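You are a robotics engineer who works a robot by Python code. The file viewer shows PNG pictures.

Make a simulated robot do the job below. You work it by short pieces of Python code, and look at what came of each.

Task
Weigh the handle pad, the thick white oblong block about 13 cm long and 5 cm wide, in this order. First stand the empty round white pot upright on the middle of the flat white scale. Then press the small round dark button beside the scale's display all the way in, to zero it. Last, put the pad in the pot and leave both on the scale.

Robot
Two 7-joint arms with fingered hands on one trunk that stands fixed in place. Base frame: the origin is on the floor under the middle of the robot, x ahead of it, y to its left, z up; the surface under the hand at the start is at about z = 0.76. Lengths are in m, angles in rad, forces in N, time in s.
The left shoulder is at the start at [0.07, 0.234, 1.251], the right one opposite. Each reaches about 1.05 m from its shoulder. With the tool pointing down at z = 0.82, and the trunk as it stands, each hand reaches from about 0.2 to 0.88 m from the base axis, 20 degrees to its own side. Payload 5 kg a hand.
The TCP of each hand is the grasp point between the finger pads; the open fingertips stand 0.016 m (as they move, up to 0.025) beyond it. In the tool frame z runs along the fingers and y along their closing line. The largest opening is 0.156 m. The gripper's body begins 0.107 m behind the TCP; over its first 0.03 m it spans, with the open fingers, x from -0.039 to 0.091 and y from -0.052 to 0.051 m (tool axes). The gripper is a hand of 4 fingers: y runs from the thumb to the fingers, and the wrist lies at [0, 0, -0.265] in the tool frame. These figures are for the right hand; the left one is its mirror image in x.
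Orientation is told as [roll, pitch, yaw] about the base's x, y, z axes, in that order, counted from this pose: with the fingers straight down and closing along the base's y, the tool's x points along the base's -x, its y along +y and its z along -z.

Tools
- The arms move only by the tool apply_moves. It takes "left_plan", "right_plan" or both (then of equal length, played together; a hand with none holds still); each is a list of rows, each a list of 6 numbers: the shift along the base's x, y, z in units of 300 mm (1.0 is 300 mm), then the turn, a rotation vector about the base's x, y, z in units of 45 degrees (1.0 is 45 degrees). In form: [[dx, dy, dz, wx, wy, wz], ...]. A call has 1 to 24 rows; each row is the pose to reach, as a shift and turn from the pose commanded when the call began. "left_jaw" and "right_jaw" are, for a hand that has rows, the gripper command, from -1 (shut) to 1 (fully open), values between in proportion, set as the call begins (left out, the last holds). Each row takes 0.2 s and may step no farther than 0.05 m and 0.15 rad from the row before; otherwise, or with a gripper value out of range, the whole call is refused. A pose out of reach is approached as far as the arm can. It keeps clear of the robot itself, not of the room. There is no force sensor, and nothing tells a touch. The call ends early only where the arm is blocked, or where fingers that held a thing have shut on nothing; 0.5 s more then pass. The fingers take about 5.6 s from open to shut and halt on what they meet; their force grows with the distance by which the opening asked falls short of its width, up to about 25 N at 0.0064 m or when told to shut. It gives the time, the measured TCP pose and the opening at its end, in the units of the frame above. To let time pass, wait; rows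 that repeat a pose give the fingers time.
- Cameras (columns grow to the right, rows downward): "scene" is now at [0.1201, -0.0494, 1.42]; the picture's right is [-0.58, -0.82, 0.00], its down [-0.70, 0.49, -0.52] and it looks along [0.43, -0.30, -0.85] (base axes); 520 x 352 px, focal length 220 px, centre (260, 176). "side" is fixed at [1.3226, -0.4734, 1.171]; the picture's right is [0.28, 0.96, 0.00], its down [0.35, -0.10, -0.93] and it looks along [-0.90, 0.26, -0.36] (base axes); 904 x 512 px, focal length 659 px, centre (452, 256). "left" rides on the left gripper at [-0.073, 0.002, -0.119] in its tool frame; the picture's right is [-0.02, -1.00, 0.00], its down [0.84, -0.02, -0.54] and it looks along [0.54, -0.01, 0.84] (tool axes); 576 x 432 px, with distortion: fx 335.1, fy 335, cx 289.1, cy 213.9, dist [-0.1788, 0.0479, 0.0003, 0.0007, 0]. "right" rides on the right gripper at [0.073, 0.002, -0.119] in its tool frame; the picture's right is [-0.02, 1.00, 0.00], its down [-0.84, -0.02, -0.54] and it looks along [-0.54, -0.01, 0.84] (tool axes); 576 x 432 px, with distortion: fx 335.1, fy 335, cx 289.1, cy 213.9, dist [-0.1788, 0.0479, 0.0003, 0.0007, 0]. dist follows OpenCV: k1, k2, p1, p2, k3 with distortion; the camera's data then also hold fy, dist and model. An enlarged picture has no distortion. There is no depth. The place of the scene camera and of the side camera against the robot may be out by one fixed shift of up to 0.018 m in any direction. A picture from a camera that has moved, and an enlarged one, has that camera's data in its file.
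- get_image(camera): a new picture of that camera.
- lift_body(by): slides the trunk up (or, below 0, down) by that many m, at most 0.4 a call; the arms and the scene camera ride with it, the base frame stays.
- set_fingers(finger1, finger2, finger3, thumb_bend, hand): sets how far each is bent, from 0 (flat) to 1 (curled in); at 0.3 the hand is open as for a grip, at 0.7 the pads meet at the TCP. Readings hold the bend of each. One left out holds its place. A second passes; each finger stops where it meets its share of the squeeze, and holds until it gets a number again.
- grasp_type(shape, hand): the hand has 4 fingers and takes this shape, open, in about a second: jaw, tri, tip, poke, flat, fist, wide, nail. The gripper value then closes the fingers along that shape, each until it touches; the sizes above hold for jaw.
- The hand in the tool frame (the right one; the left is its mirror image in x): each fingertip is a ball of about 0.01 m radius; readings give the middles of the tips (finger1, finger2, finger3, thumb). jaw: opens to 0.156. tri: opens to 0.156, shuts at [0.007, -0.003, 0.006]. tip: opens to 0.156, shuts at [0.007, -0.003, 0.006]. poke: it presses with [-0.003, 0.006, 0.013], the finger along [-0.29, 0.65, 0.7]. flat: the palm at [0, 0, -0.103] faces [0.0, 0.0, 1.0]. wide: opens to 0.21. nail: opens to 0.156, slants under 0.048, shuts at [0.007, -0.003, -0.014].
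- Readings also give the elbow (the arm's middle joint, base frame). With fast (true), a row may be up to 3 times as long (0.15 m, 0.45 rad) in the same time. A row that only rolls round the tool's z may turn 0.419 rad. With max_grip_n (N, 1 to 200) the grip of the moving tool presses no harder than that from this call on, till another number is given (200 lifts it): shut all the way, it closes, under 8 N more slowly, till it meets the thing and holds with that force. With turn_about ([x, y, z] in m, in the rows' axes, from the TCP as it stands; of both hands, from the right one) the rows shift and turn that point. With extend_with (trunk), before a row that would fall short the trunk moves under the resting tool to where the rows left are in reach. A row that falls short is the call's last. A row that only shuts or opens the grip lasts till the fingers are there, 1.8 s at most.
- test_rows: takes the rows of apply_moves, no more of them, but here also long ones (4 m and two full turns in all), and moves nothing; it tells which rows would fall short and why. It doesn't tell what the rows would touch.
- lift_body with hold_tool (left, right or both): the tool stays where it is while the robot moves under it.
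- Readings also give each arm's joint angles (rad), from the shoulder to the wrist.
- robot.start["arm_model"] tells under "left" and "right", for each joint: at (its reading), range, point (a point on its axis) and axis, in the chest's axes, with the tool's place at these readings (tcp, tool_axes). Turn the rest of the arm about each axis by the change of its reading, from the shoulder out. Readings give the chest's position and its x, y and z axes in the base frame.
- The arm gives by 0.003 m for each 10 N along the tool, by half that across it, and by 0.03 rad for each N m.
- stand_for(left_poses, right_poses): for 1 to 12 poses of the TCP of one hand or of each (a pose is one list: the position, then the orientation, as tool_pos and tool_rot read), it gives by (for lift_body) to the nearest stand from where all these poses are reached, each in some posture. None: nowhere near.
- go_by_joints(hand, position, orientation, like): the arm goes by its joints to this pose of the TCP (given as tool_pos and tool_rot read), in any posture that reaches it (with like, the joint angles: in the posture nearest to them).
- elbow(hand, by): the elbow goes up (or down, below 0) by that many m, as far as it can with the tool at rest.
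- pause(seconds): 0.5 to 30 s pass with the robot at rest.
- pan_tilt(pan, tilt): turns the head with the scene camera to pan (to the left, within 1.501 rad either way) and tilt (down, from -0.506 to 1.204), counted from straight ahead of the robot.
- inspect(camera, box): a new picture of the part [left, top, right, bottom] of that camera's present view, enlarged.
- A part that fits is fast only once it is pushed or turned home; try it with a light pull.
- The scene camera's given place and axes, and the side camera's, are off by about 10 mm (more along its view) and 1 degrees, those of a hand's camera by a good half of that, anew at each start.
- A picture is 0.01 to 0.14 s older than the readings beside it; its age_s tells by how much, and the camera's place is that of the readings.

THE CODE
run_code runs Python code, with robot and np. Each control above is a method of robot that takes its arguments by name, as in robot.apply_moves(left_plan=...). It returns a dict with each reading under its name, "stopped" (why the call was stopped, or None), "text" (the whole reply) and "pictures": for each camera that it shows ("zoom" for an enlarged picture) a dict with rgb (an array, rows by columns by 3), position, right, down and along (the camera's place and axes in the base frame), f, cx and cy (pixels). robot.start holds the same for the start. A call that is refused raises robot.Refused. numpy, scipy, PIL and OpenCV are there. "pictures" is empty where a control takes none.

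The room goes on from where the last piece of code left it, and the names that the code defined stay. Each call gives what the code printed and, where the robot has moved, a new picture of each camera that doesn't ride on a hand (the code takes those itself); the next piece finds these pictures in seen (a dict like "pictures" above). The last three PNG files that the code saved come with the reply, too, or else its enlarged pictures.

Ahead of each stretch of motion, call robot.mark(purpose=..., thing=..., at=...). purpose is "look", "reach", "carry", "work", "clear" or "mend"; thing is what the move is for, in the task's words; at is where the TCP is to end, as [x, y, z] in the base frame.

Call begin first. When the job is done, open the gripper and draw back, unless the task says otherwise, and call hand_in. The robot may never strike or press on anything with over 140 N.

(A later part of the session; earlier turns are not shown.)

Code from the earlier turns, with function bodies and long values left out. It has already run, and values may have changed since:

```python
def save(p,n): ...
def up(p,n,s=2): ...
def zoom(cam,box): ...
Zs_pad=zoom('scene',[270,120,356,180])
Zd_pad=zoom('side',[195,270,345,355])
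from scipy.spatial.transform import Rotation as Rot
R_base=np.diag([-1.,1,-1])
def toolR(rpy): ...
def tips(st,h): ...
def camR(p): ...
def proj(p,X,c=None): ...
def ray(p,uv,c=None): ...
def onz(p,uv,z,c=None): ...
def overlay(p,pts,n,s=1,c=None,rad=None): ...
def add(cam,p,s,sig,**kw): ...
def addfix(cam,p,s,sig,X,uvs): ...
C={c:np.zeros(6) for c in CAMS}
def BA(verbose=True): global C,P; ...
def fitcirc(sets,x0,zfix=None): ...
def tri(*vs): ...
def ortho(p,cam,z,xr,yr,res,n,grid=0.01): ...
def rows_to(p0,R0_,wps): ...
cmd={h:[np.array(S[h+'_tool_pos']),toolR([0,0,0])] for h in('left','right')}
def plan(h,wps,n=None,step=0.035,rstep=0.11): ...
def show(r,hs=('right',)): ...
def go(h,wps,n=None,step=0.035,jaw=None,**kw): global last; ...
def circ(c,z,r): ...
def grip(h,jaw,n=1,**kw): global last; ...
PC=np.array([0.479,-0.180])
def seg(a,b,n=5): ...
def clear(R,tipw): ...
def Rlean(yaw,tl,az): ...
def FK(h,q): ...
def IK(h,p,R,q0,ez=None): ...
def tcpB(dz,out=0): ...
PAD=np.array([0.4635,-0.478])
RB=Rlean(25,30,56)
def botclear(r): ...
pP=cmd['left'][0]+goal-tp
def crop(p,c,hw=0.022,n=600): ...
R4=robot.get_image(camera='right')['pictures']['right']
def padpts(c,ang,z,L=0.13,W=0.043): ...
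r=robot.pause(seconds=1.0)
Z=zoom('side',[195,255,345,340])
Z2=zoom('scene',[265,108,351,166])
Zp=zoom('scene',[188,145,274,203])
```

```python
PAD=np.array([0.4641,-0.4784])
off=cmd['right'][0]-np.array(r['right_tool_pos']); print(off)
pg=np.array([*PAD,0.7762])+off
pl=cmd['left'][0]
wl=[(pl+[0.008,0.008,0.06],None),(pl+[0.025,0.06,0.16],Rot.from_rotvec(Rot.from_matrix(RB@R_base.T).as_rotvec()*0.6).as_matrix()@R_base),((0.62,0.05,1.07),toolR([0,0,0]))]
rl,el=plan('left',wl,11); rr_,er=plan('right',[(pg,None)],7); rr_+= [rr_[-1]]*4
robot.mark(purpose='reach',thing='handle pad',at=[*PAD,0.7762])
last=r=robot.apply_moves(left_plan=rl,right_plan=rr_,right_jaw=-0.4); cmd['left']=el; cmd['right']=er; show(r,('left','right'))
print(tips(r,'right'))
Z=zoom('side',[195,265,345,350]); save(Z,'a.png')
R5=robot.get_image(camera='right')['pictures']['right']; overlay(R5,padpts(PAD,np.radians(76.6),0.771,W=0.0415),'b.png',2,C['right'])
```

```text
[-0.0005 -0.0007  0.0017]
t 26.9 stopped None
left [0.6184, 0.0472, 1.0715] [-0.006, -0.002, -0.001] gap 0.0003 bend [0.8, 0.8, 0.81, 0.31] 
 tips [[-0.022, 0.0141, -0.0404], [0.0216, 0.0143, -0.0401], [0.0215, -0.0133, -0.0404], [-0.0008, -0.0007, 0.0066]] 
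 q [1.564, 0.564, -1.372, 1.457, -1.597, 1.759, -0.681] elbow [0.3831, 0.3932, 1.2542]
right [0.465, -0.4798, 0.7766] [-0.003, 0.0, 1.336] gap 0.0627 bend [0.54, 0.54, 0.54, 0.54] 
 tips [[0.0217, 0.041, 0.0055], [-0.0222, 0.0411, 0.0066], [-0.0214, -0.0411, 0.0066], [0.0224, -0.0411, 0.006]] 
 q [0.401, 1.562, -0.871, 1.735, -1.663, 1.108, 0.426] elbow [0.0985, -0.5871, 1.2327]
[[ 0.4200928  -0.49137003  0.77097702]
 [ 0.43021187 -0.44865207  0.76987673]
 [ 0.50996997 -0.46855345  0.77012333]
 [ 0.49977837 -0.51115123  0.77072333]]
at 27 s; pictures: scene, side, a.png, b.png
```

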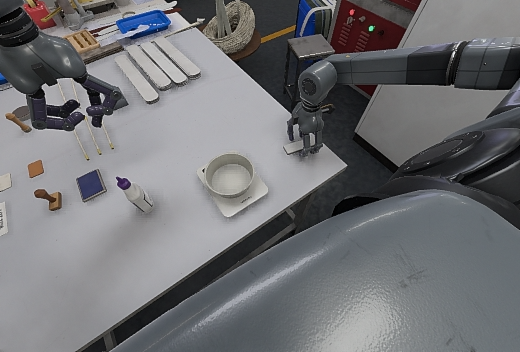

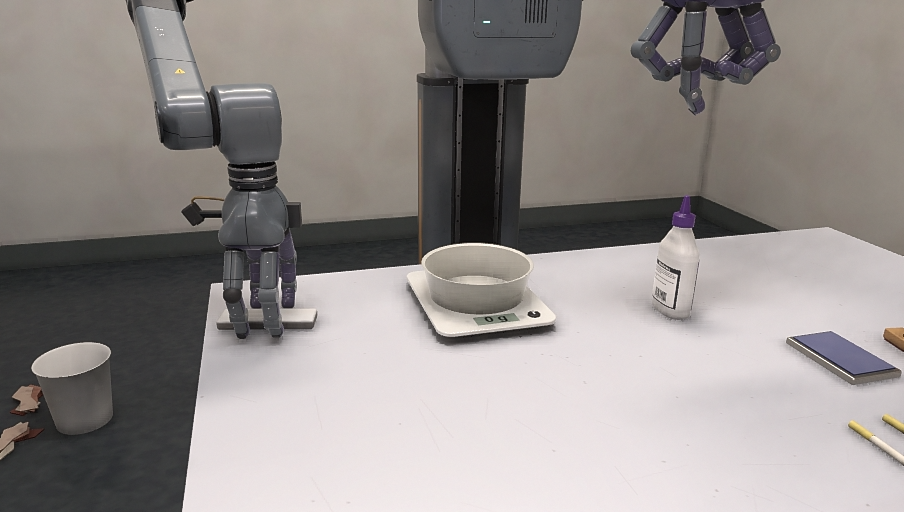

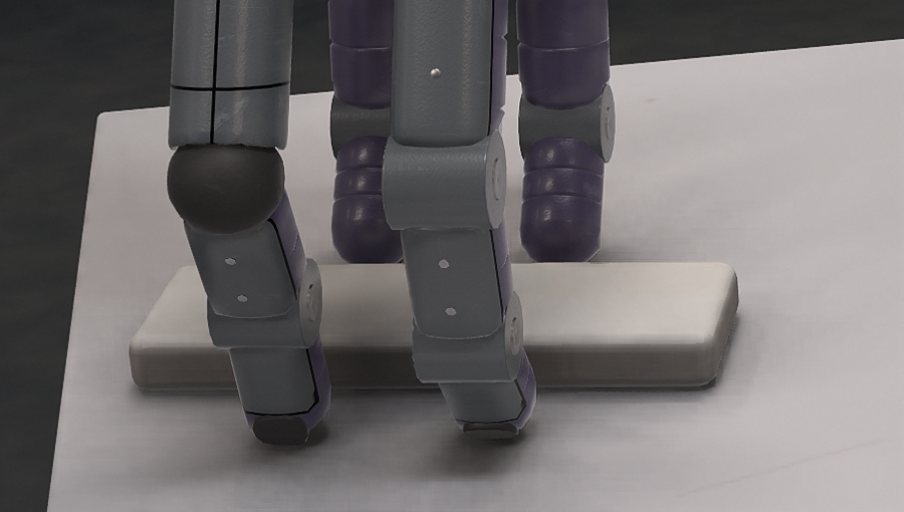

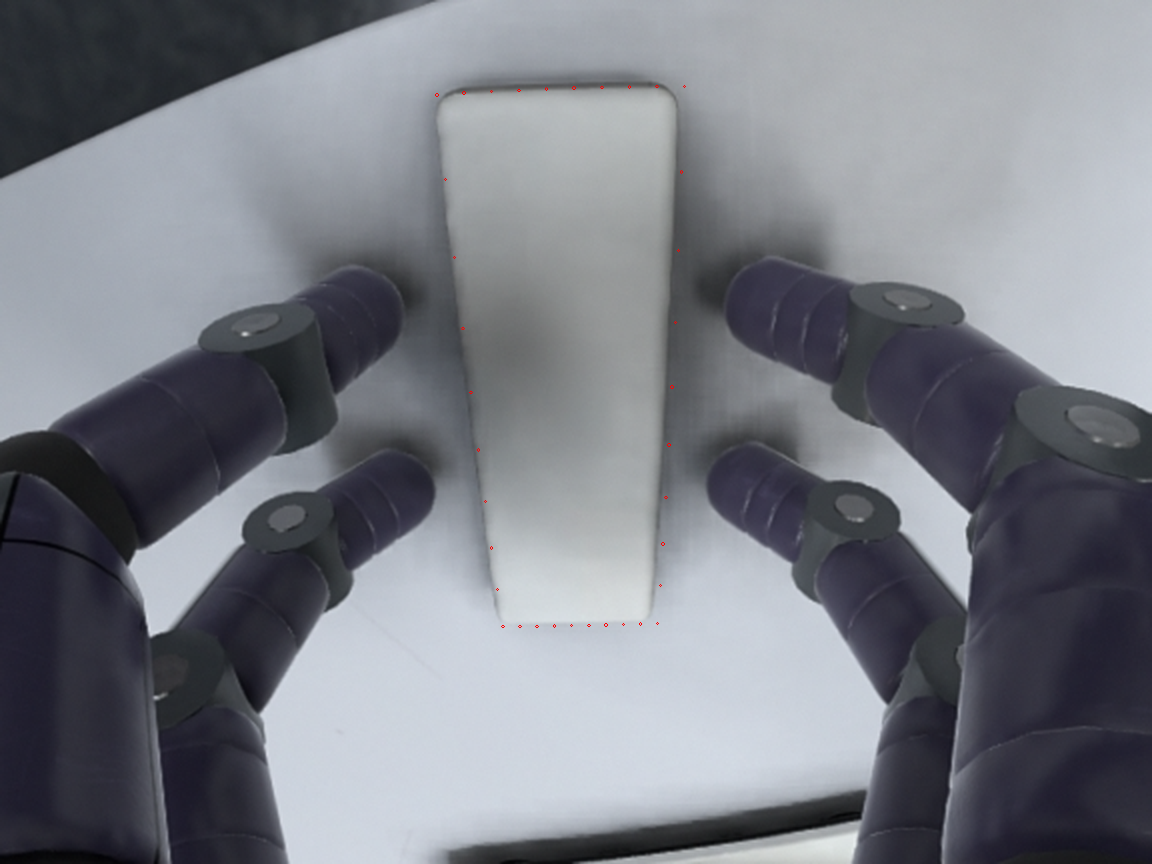

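```python
r=grip('right',-1,max_grip_n=10); rg=r
print(tips(r,'right'))
Z=zoom('side',[195,265,345,350]); save(Z,'a.png')
R6=robot.get_image(camera='right')['pictures']['right']; overlay(R6,padpts(PAD,np.radians(76.6),0.771,W=0.0415),'b.png',2,C['right'])
```

```text
t 28.4 stopped None
right [0.4651, -0.48, 0.7764] [-0.003, 0.0, 1.336] gap 0.0363 bend [0.6, 0.6, 0.61, 0.61] 
 tips [[0.022, 0.0304, 0.0065], [-0.0226, 0.0282, 0.0065], [-0.0223, -0.0272, 0.0057], [0.0222, -0.0255, 0.006]] 
 q [0.401, 1.562, -0.871, 1.735, -1.663, 1.11, 0.428] elbow [0.0985, -0.5871, 1.2327]
[[ 0.43043503 -0.49432852  0.76980883]
 [ 0.44295062 -0.45146408  0.76981543]
 [ 0.49675817 -0.46464376  0.77078163]
 [ 0.484753   -0.50752748  0.77047653]]
at 28 s; pictures: scene, side, a.png, b.png
```

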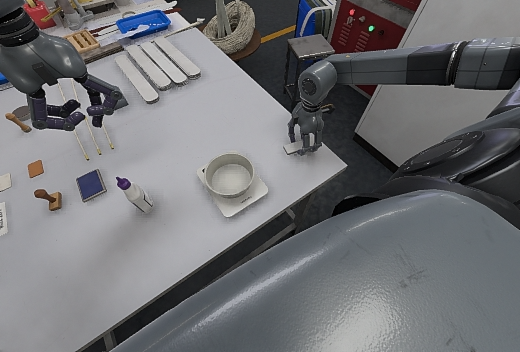

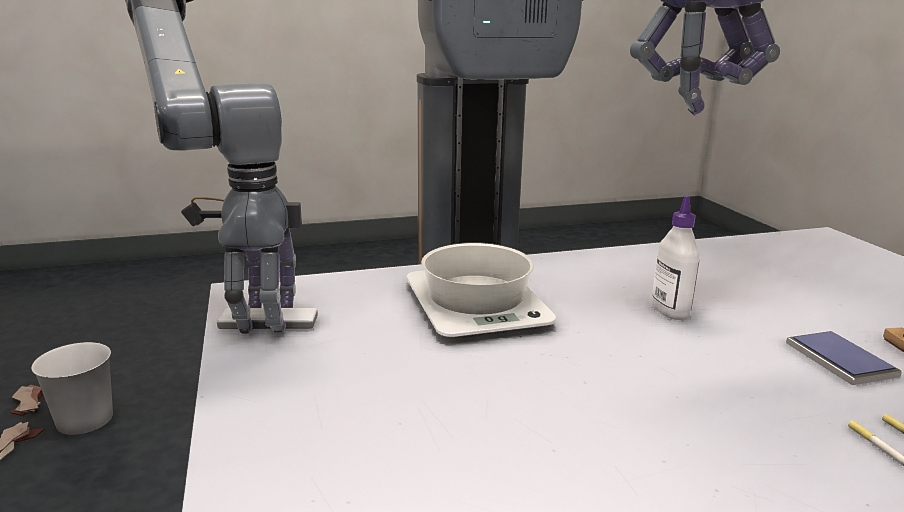

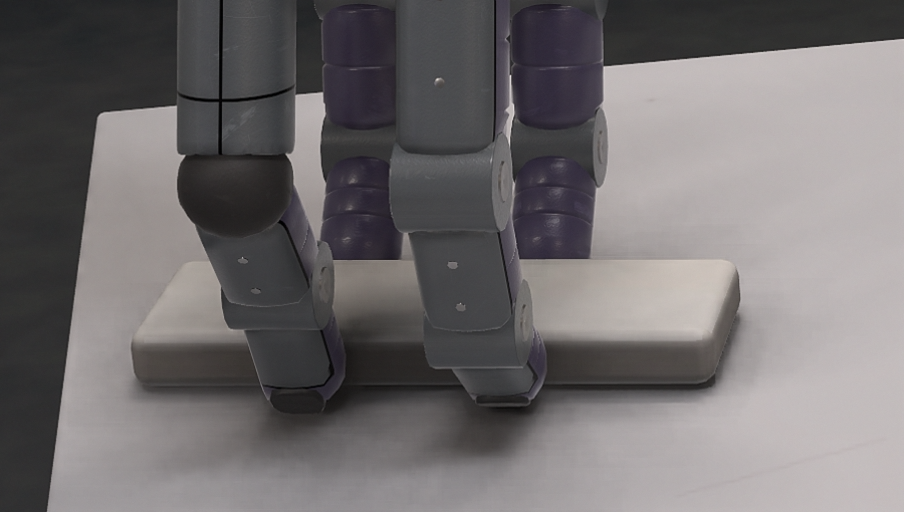

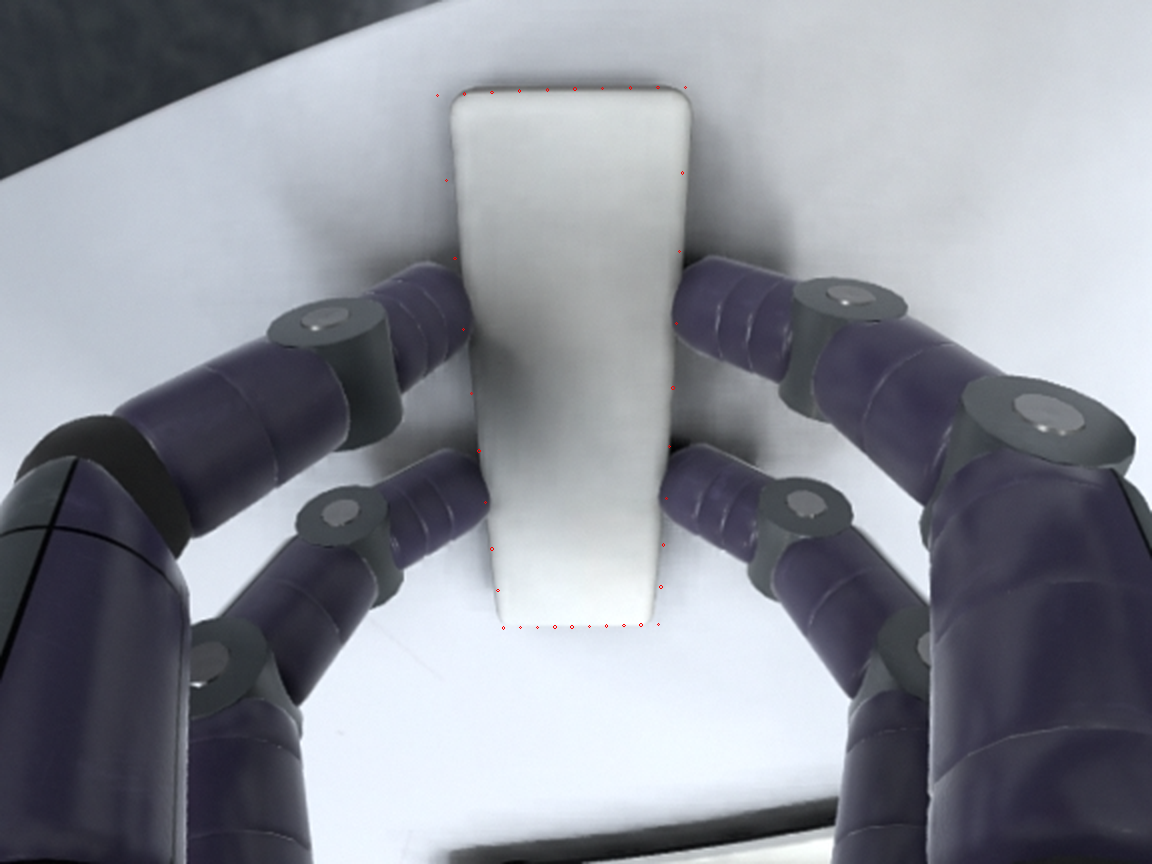

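```python
PC=np.array([0.4789,-0.1798])
T=PC+np.array([0.0016,-0.0015])
robot.mark(purpose='carry',thing='handle pad',at=[*T,0.803])
p=cmd['right'][0]
r=go('right',[(p+[0,0,0.025],None),((0.466,-0.45,0.845),None),((0.472,-0.36,0.875),None),((0.479,-0.22,0.875),None),((*T,0.85),None)],n=16)
dd=np.array(r['right_tool_pos'])-np.array(rg['right_tool_pos'])
pp=padpts((0.4635,-0.4785),np.radians(75.6),0.771,W=0.0405,L=0.1295)
R7=robot.get_image(camera='right')['pictures']['right']; overlay(R7,np.r_[pp+dd,circ(PC,0.8254,0.0762),circ(PC,0.778,0.0663)],'b.png',2,C['right'])
Z=zoom('side',[390,200,610,345]); overlay(Z,pp+dd,'a.png',1,C['side'])
```

```text
t 32.0 stopped None
right [0.4806, -0.1799, 0.8485] [-0.001, 0.002, 1.337] gap 0.0363 bend [0.6, 0.6, 0.61, 0.61] 
 tips [[0.022, 0.0304, 0.0065], [-0.0226, 0.0282, 0.0065], [-0.0223, -0.0272, 0.0057], [0.0222, -0.0255, 0.006]] 
 q [0.66, 0.988, -0.871, 1.988, -2.032, 1.649, 1.047] elbow [0.2184, -0.5139, 1.0949]
at 32 s; pictures: scene, side, b.png, a.png
```

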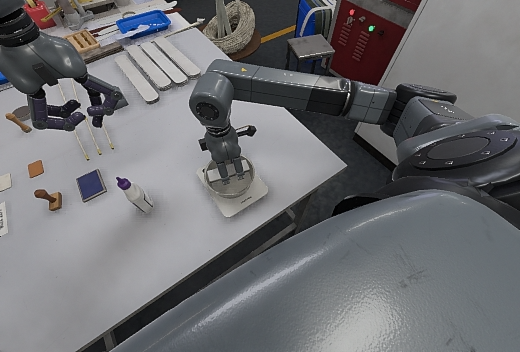

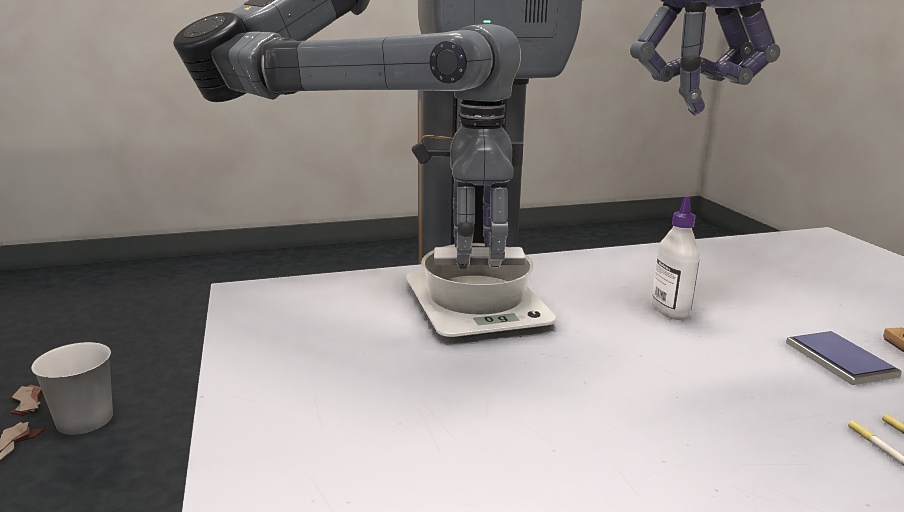

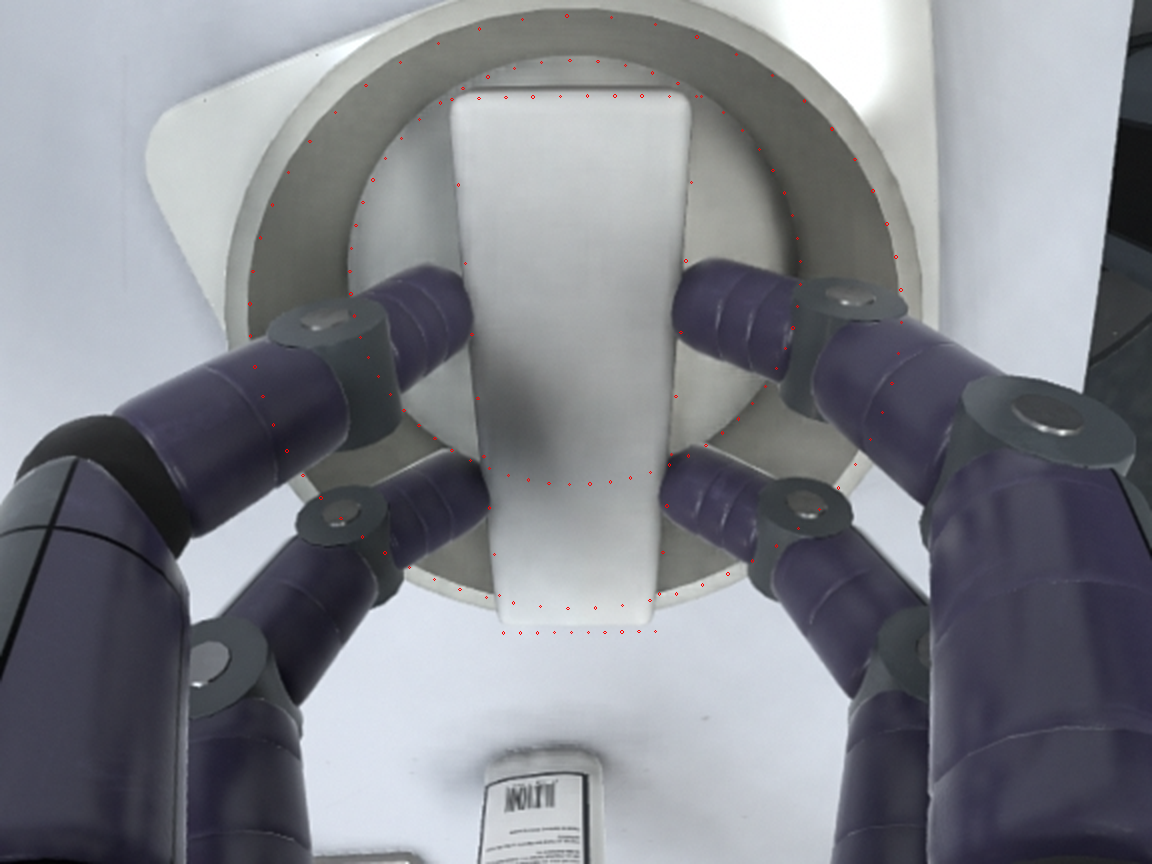

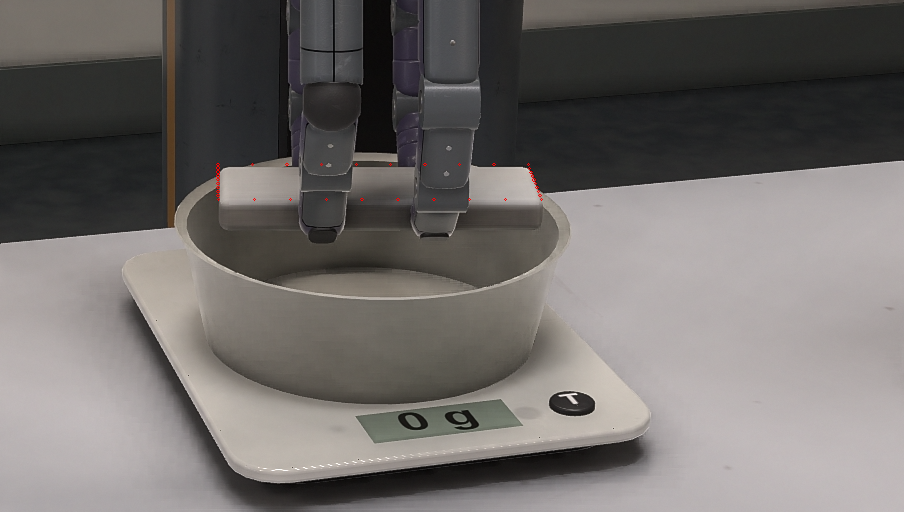

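```python
T=T+[-0.0003,-0.0013]
r=go('right',[((*T,0.825),None),((*T,0.8025),None)],n=6)
R8=robot.get_image(camera='right')['pictures']['right']; up(R8,'b.png')
Z=zoom('side',[390,200,610,345]); save(Z,'a.png')
up(zoom('scene',[188,145,274,203]),'c.png')
```

```text
t 33.6 stopped None
right [0.482, -0.1815, 0.8123] [-0.007, -0.003, 1.337] gap 0.0377 bend [0.6, 0.6, 0.62, 0.61] 
 tips [[0.022, 0.0304, 0.0065], [-0.0226, 0.0282, 0.0065], [-0.0217, -0.0272, 0.0046], [0.0222, -0.0255, 0.006]] 
 q [0.623, 0.979, -0.899, 1.95, -2.077, 1.583, 1.028] elbow [0.2134, -0.5108, 1.0862]
at 34 s; pictures: scene, side, b.png, a.png, c.png
```

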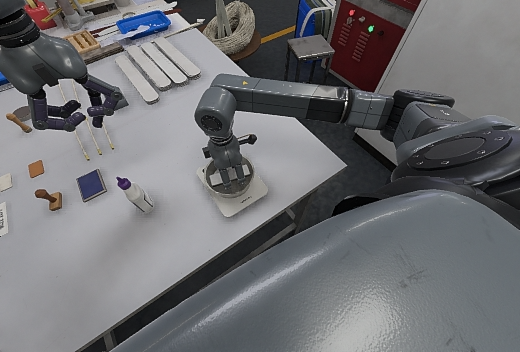

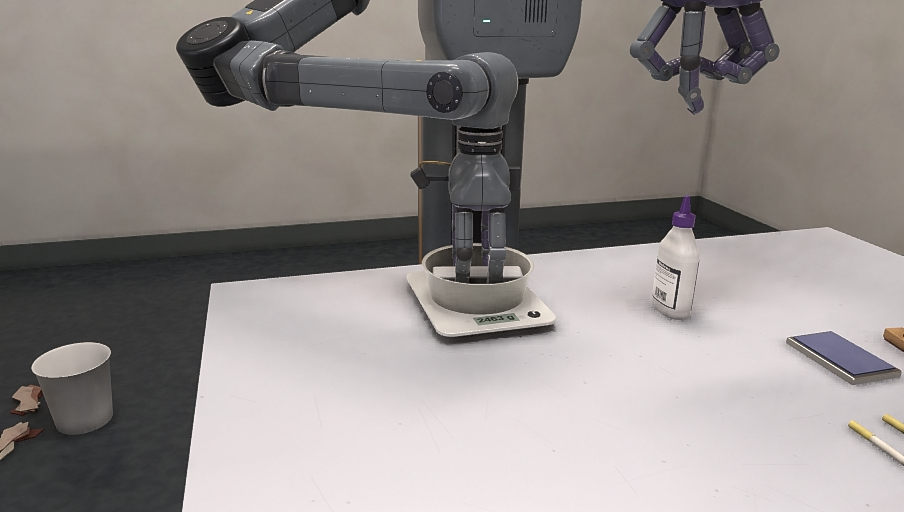

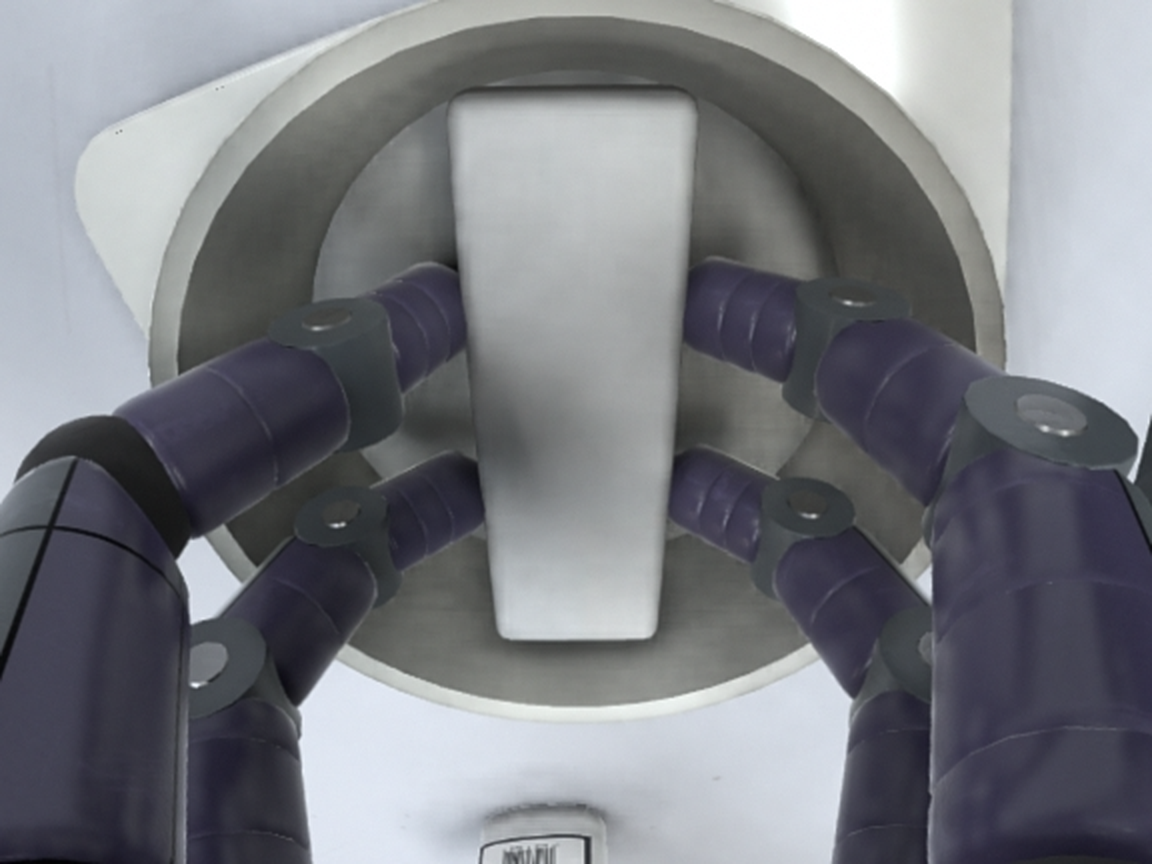

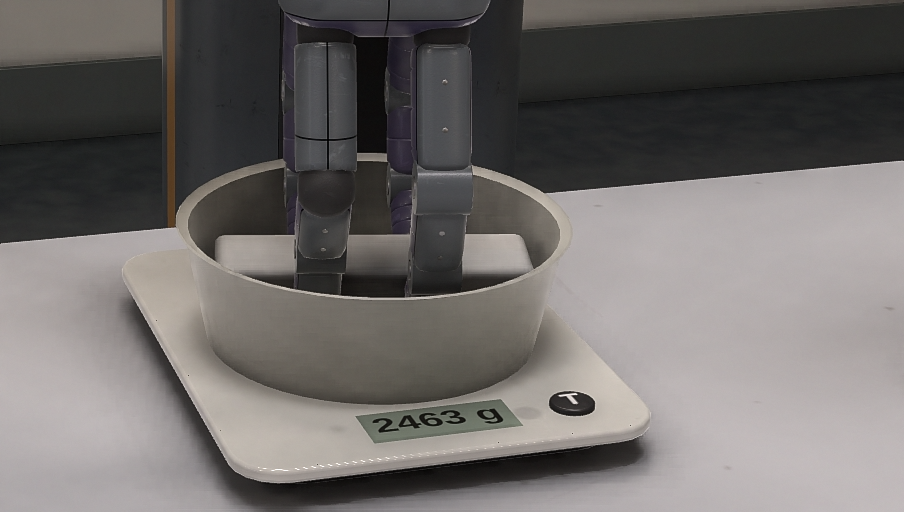

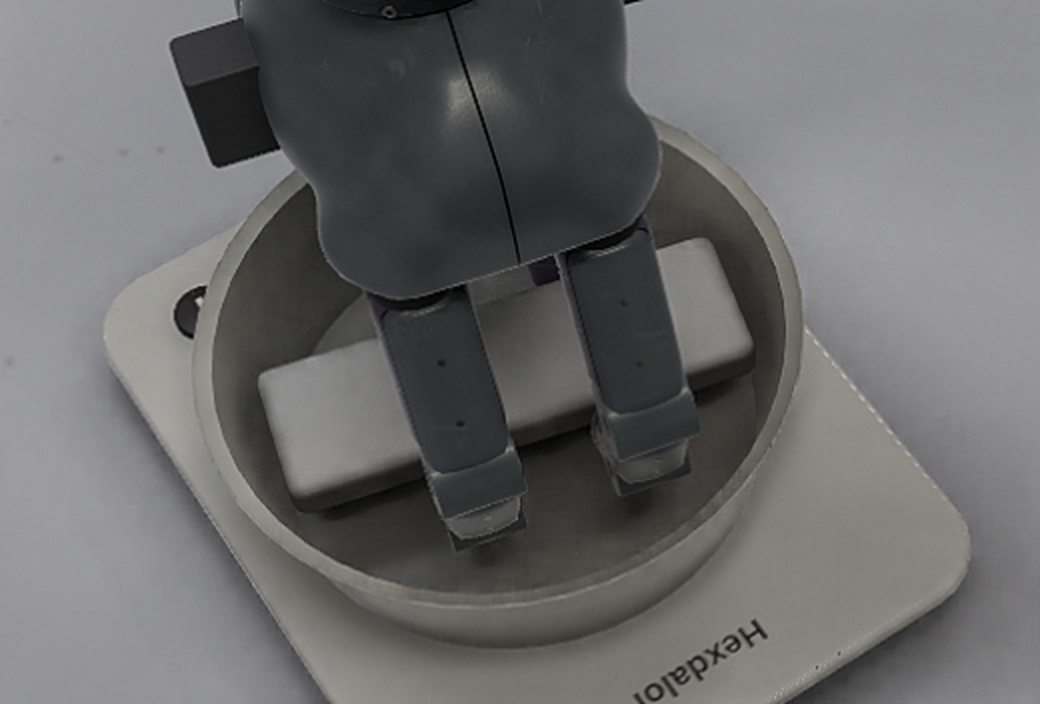

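```python
robot.mark(purpose='clear',thing='handle pad',at=[*T,0.8125])
r=go('right',[((T[0]+0.0005,T[1]+0.0005,0.8125),None)],n=2)
Z=zoom('side',[390,200,610,345]); save(Z,'c.png')
r=grip('right',-0.51)
R9=robot.get_image(camera='right')['pictures']['right']; up(R9,'b.png')
Z=zoom('side',[390,200,610,345]); save(Z,'a.png')
```

```text
t 34.3 stopped None
right [0.4826, -0.1826, 0.8135] [-0.002, 0.001, 1.338] gap 0.0373 bend [0.6, 0.6, 0.62, 0.61] 
 tips [[0.022, 0.0304, 0.0065], [-0.0226, 0.0282, 0.0065], [-0.0217, -0.0272, 0.0046], [0.0222, -0.0255, 0.006]] 
 q [0.625, 0.981, -0.897, 1.951, -2.072, 1.588, 1.028] elbow [0.2105, -0.5097, 1.0889]
t 35.5 stopped None
right [0.4832, -0.1828, 0.813] [-0.002, 0.001, 1.336] gap 0.0515 bend [0.57, 0.57, 0.57, 0.57] 
 tips [[0.0221, 0.0362, 0.0062], [-0.0219, 0.0365, 0.0063], [-0.0222, -0.0347, 0.0055], [0.0219, -0.0346, 0.0064]] 
 q [0.623, 0.979, -0.899, 1.951, -2.073, 1.587, 1.03] elbow [0.2137, -0.5124, 1.0843]
at 36 s; pictures: scene, side, c.png, b.png, a.png
```

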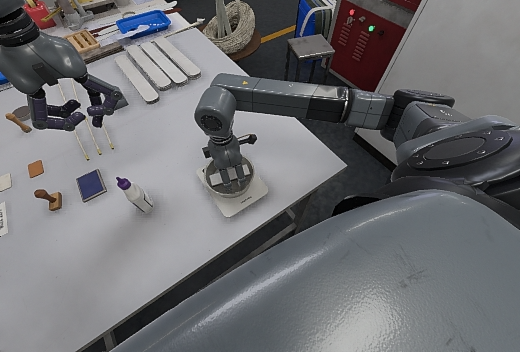

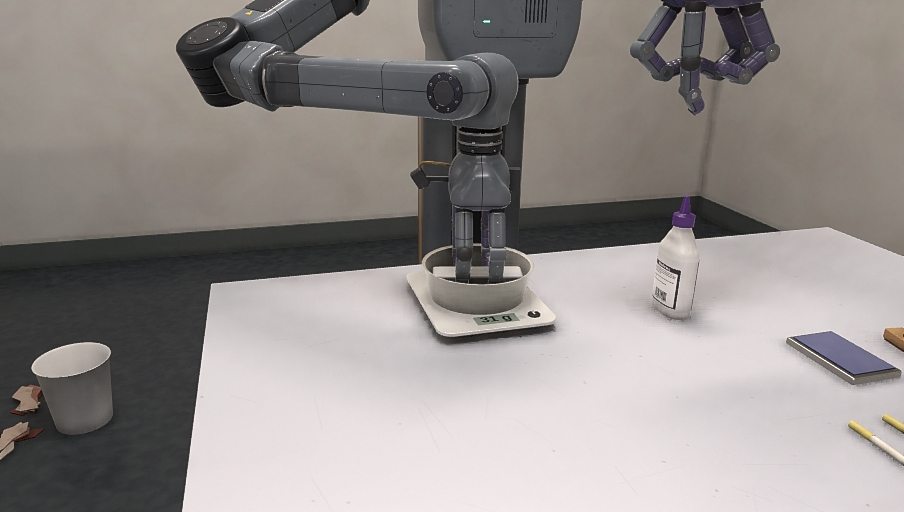

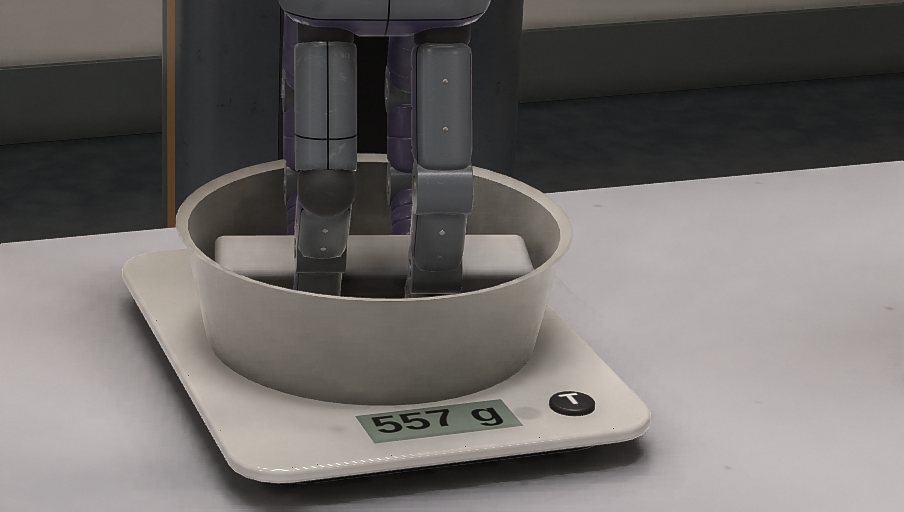

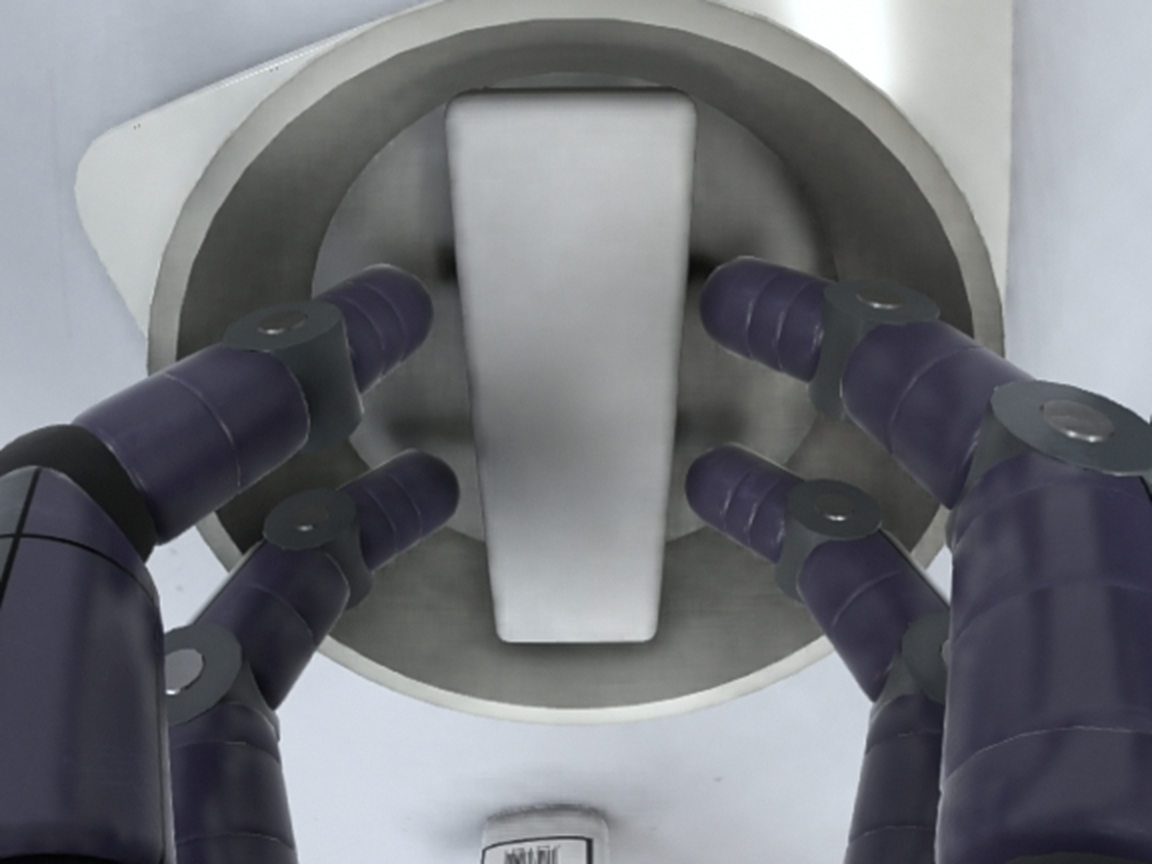

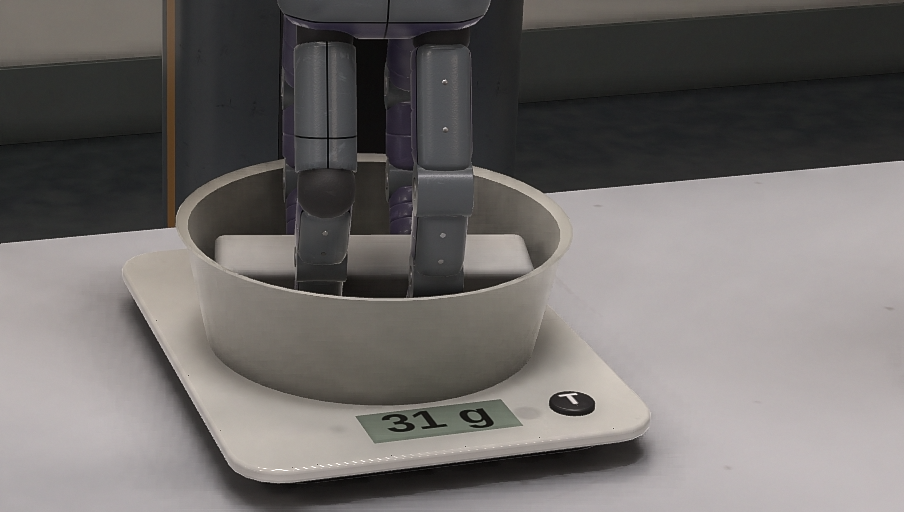

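```python
robot.mark(purpose='clear',thing='handle pad',at=[0.49,-0.36,1.0])
p=cmd['right'][0]
r=go('right',[(p+[0,0,0.055],None)],n=3)
r=go('right',[(p+[0.003,-0.04,0.125],None),((0.49,-0.36,1.0),None)],jaw=0.5)
Zd=zoom('side',[390,215,610,350]); save(Zd,'a.png')
Zp=zoom('scene',[180,143,290,222]); up(Zp,'b.png')
```

```text
t 36.5 stopped None
right [0.4825, -0.1833, 0.8678] [-0.003, 0.001, 1.336] gap 0.0512 bend [0.57, 0.57, 0.57, 0.57] 
 tips [[0.0221, 0.0362, 0.0062], [-0.0219, 0.0365, 0.0063], [-0.0225, -0.0349, 0.0075], [0.0219, -0.0346, 0.0064]] 
 q [0.679, 0.998, -0.852, 2.005, -2.004, 1.676, 1.051] elbow [0.2191, -0.5154, 1.1015]
t 38.5 stopped None
right [0.4885, -0.3622, 1.0017] [0.0, -0.001, 1.336] gap 0.1558 bend [0.3, 0.3, 0.3, 0.3] 
 tips [[0.022, 0.0879, 0.0061], [-0.0224, 0.0885, 0.0064], [-0.022, -0.0883, 0.0057], [0.0216, -0.0878, 0.0062]] 
 q [0.688, 1.454, -0.613, 1.965, -1.623, 1.676, 0.698] elbow [0.129, -0.5798, 1.2219]
at 39 s; pictures: scene, side, a.png, b.png
```

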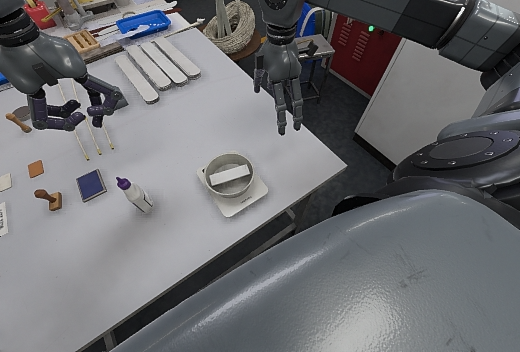

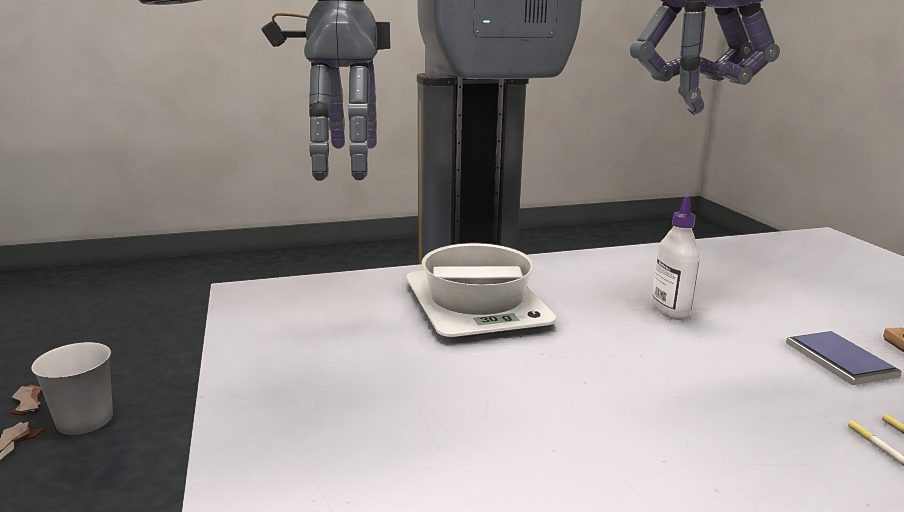

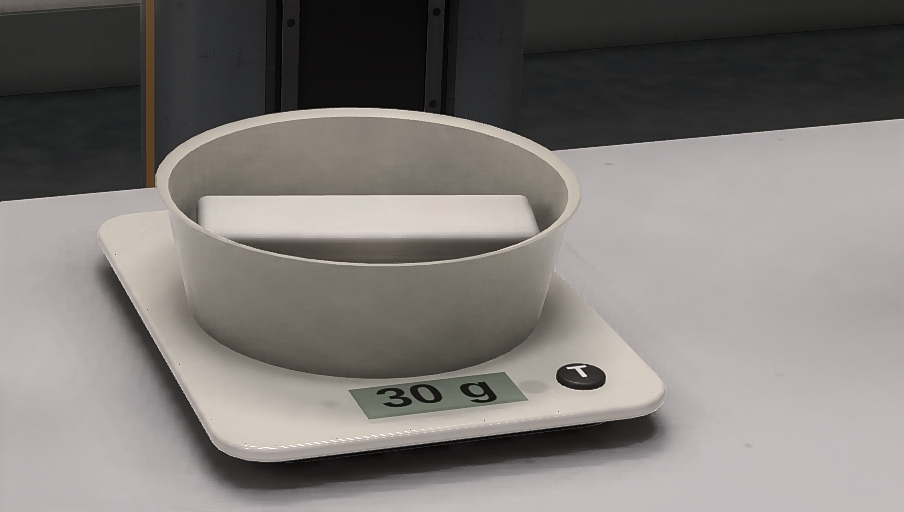

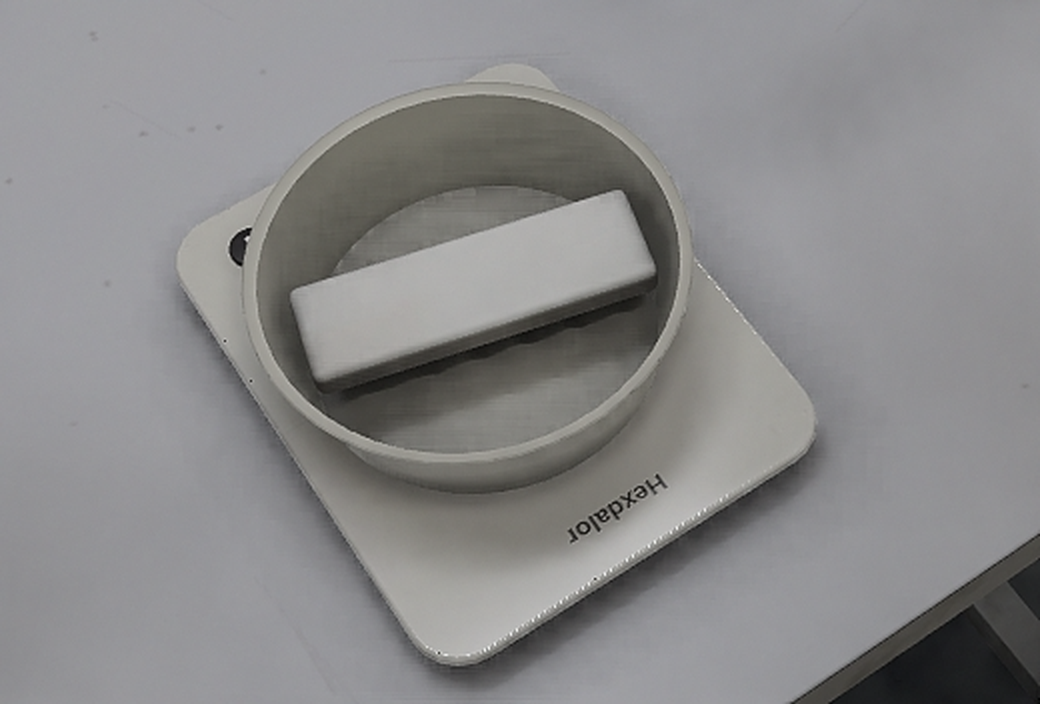

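```python
print('rim',fitcirc([('side',Zd,1,[(168,183),(360,116),(569,192),(390,262)]),('scene',Zp,2,[(257,285),(480,95),(680,255),(455,453)])],[0.48,-0.18,0.826,0.076]))
print(tri(('side',Zd,1,(199,197)),('scene',Zp,2,(656,271))),tri(('side',Zd,1,(526,196)),('scene',Zp,2,(319,382))))
```

```text
rim (array([ 0.4803, -0.1796,  0.8252,  0.076 ]), np.float64(0.001))
(array([ 0.4461, -0.2373,  0.8121]), [np.float64(0.0001), np.float64(0.0001)]) (array([ 0.4767, -0.113 ,  0.812 ]), [np.float64(0.0001), np.float64(0.0001)])
at 39 s; pictures: none, as the robot has not moved
```

Request:
hand_in()

```text
Handed in.
```

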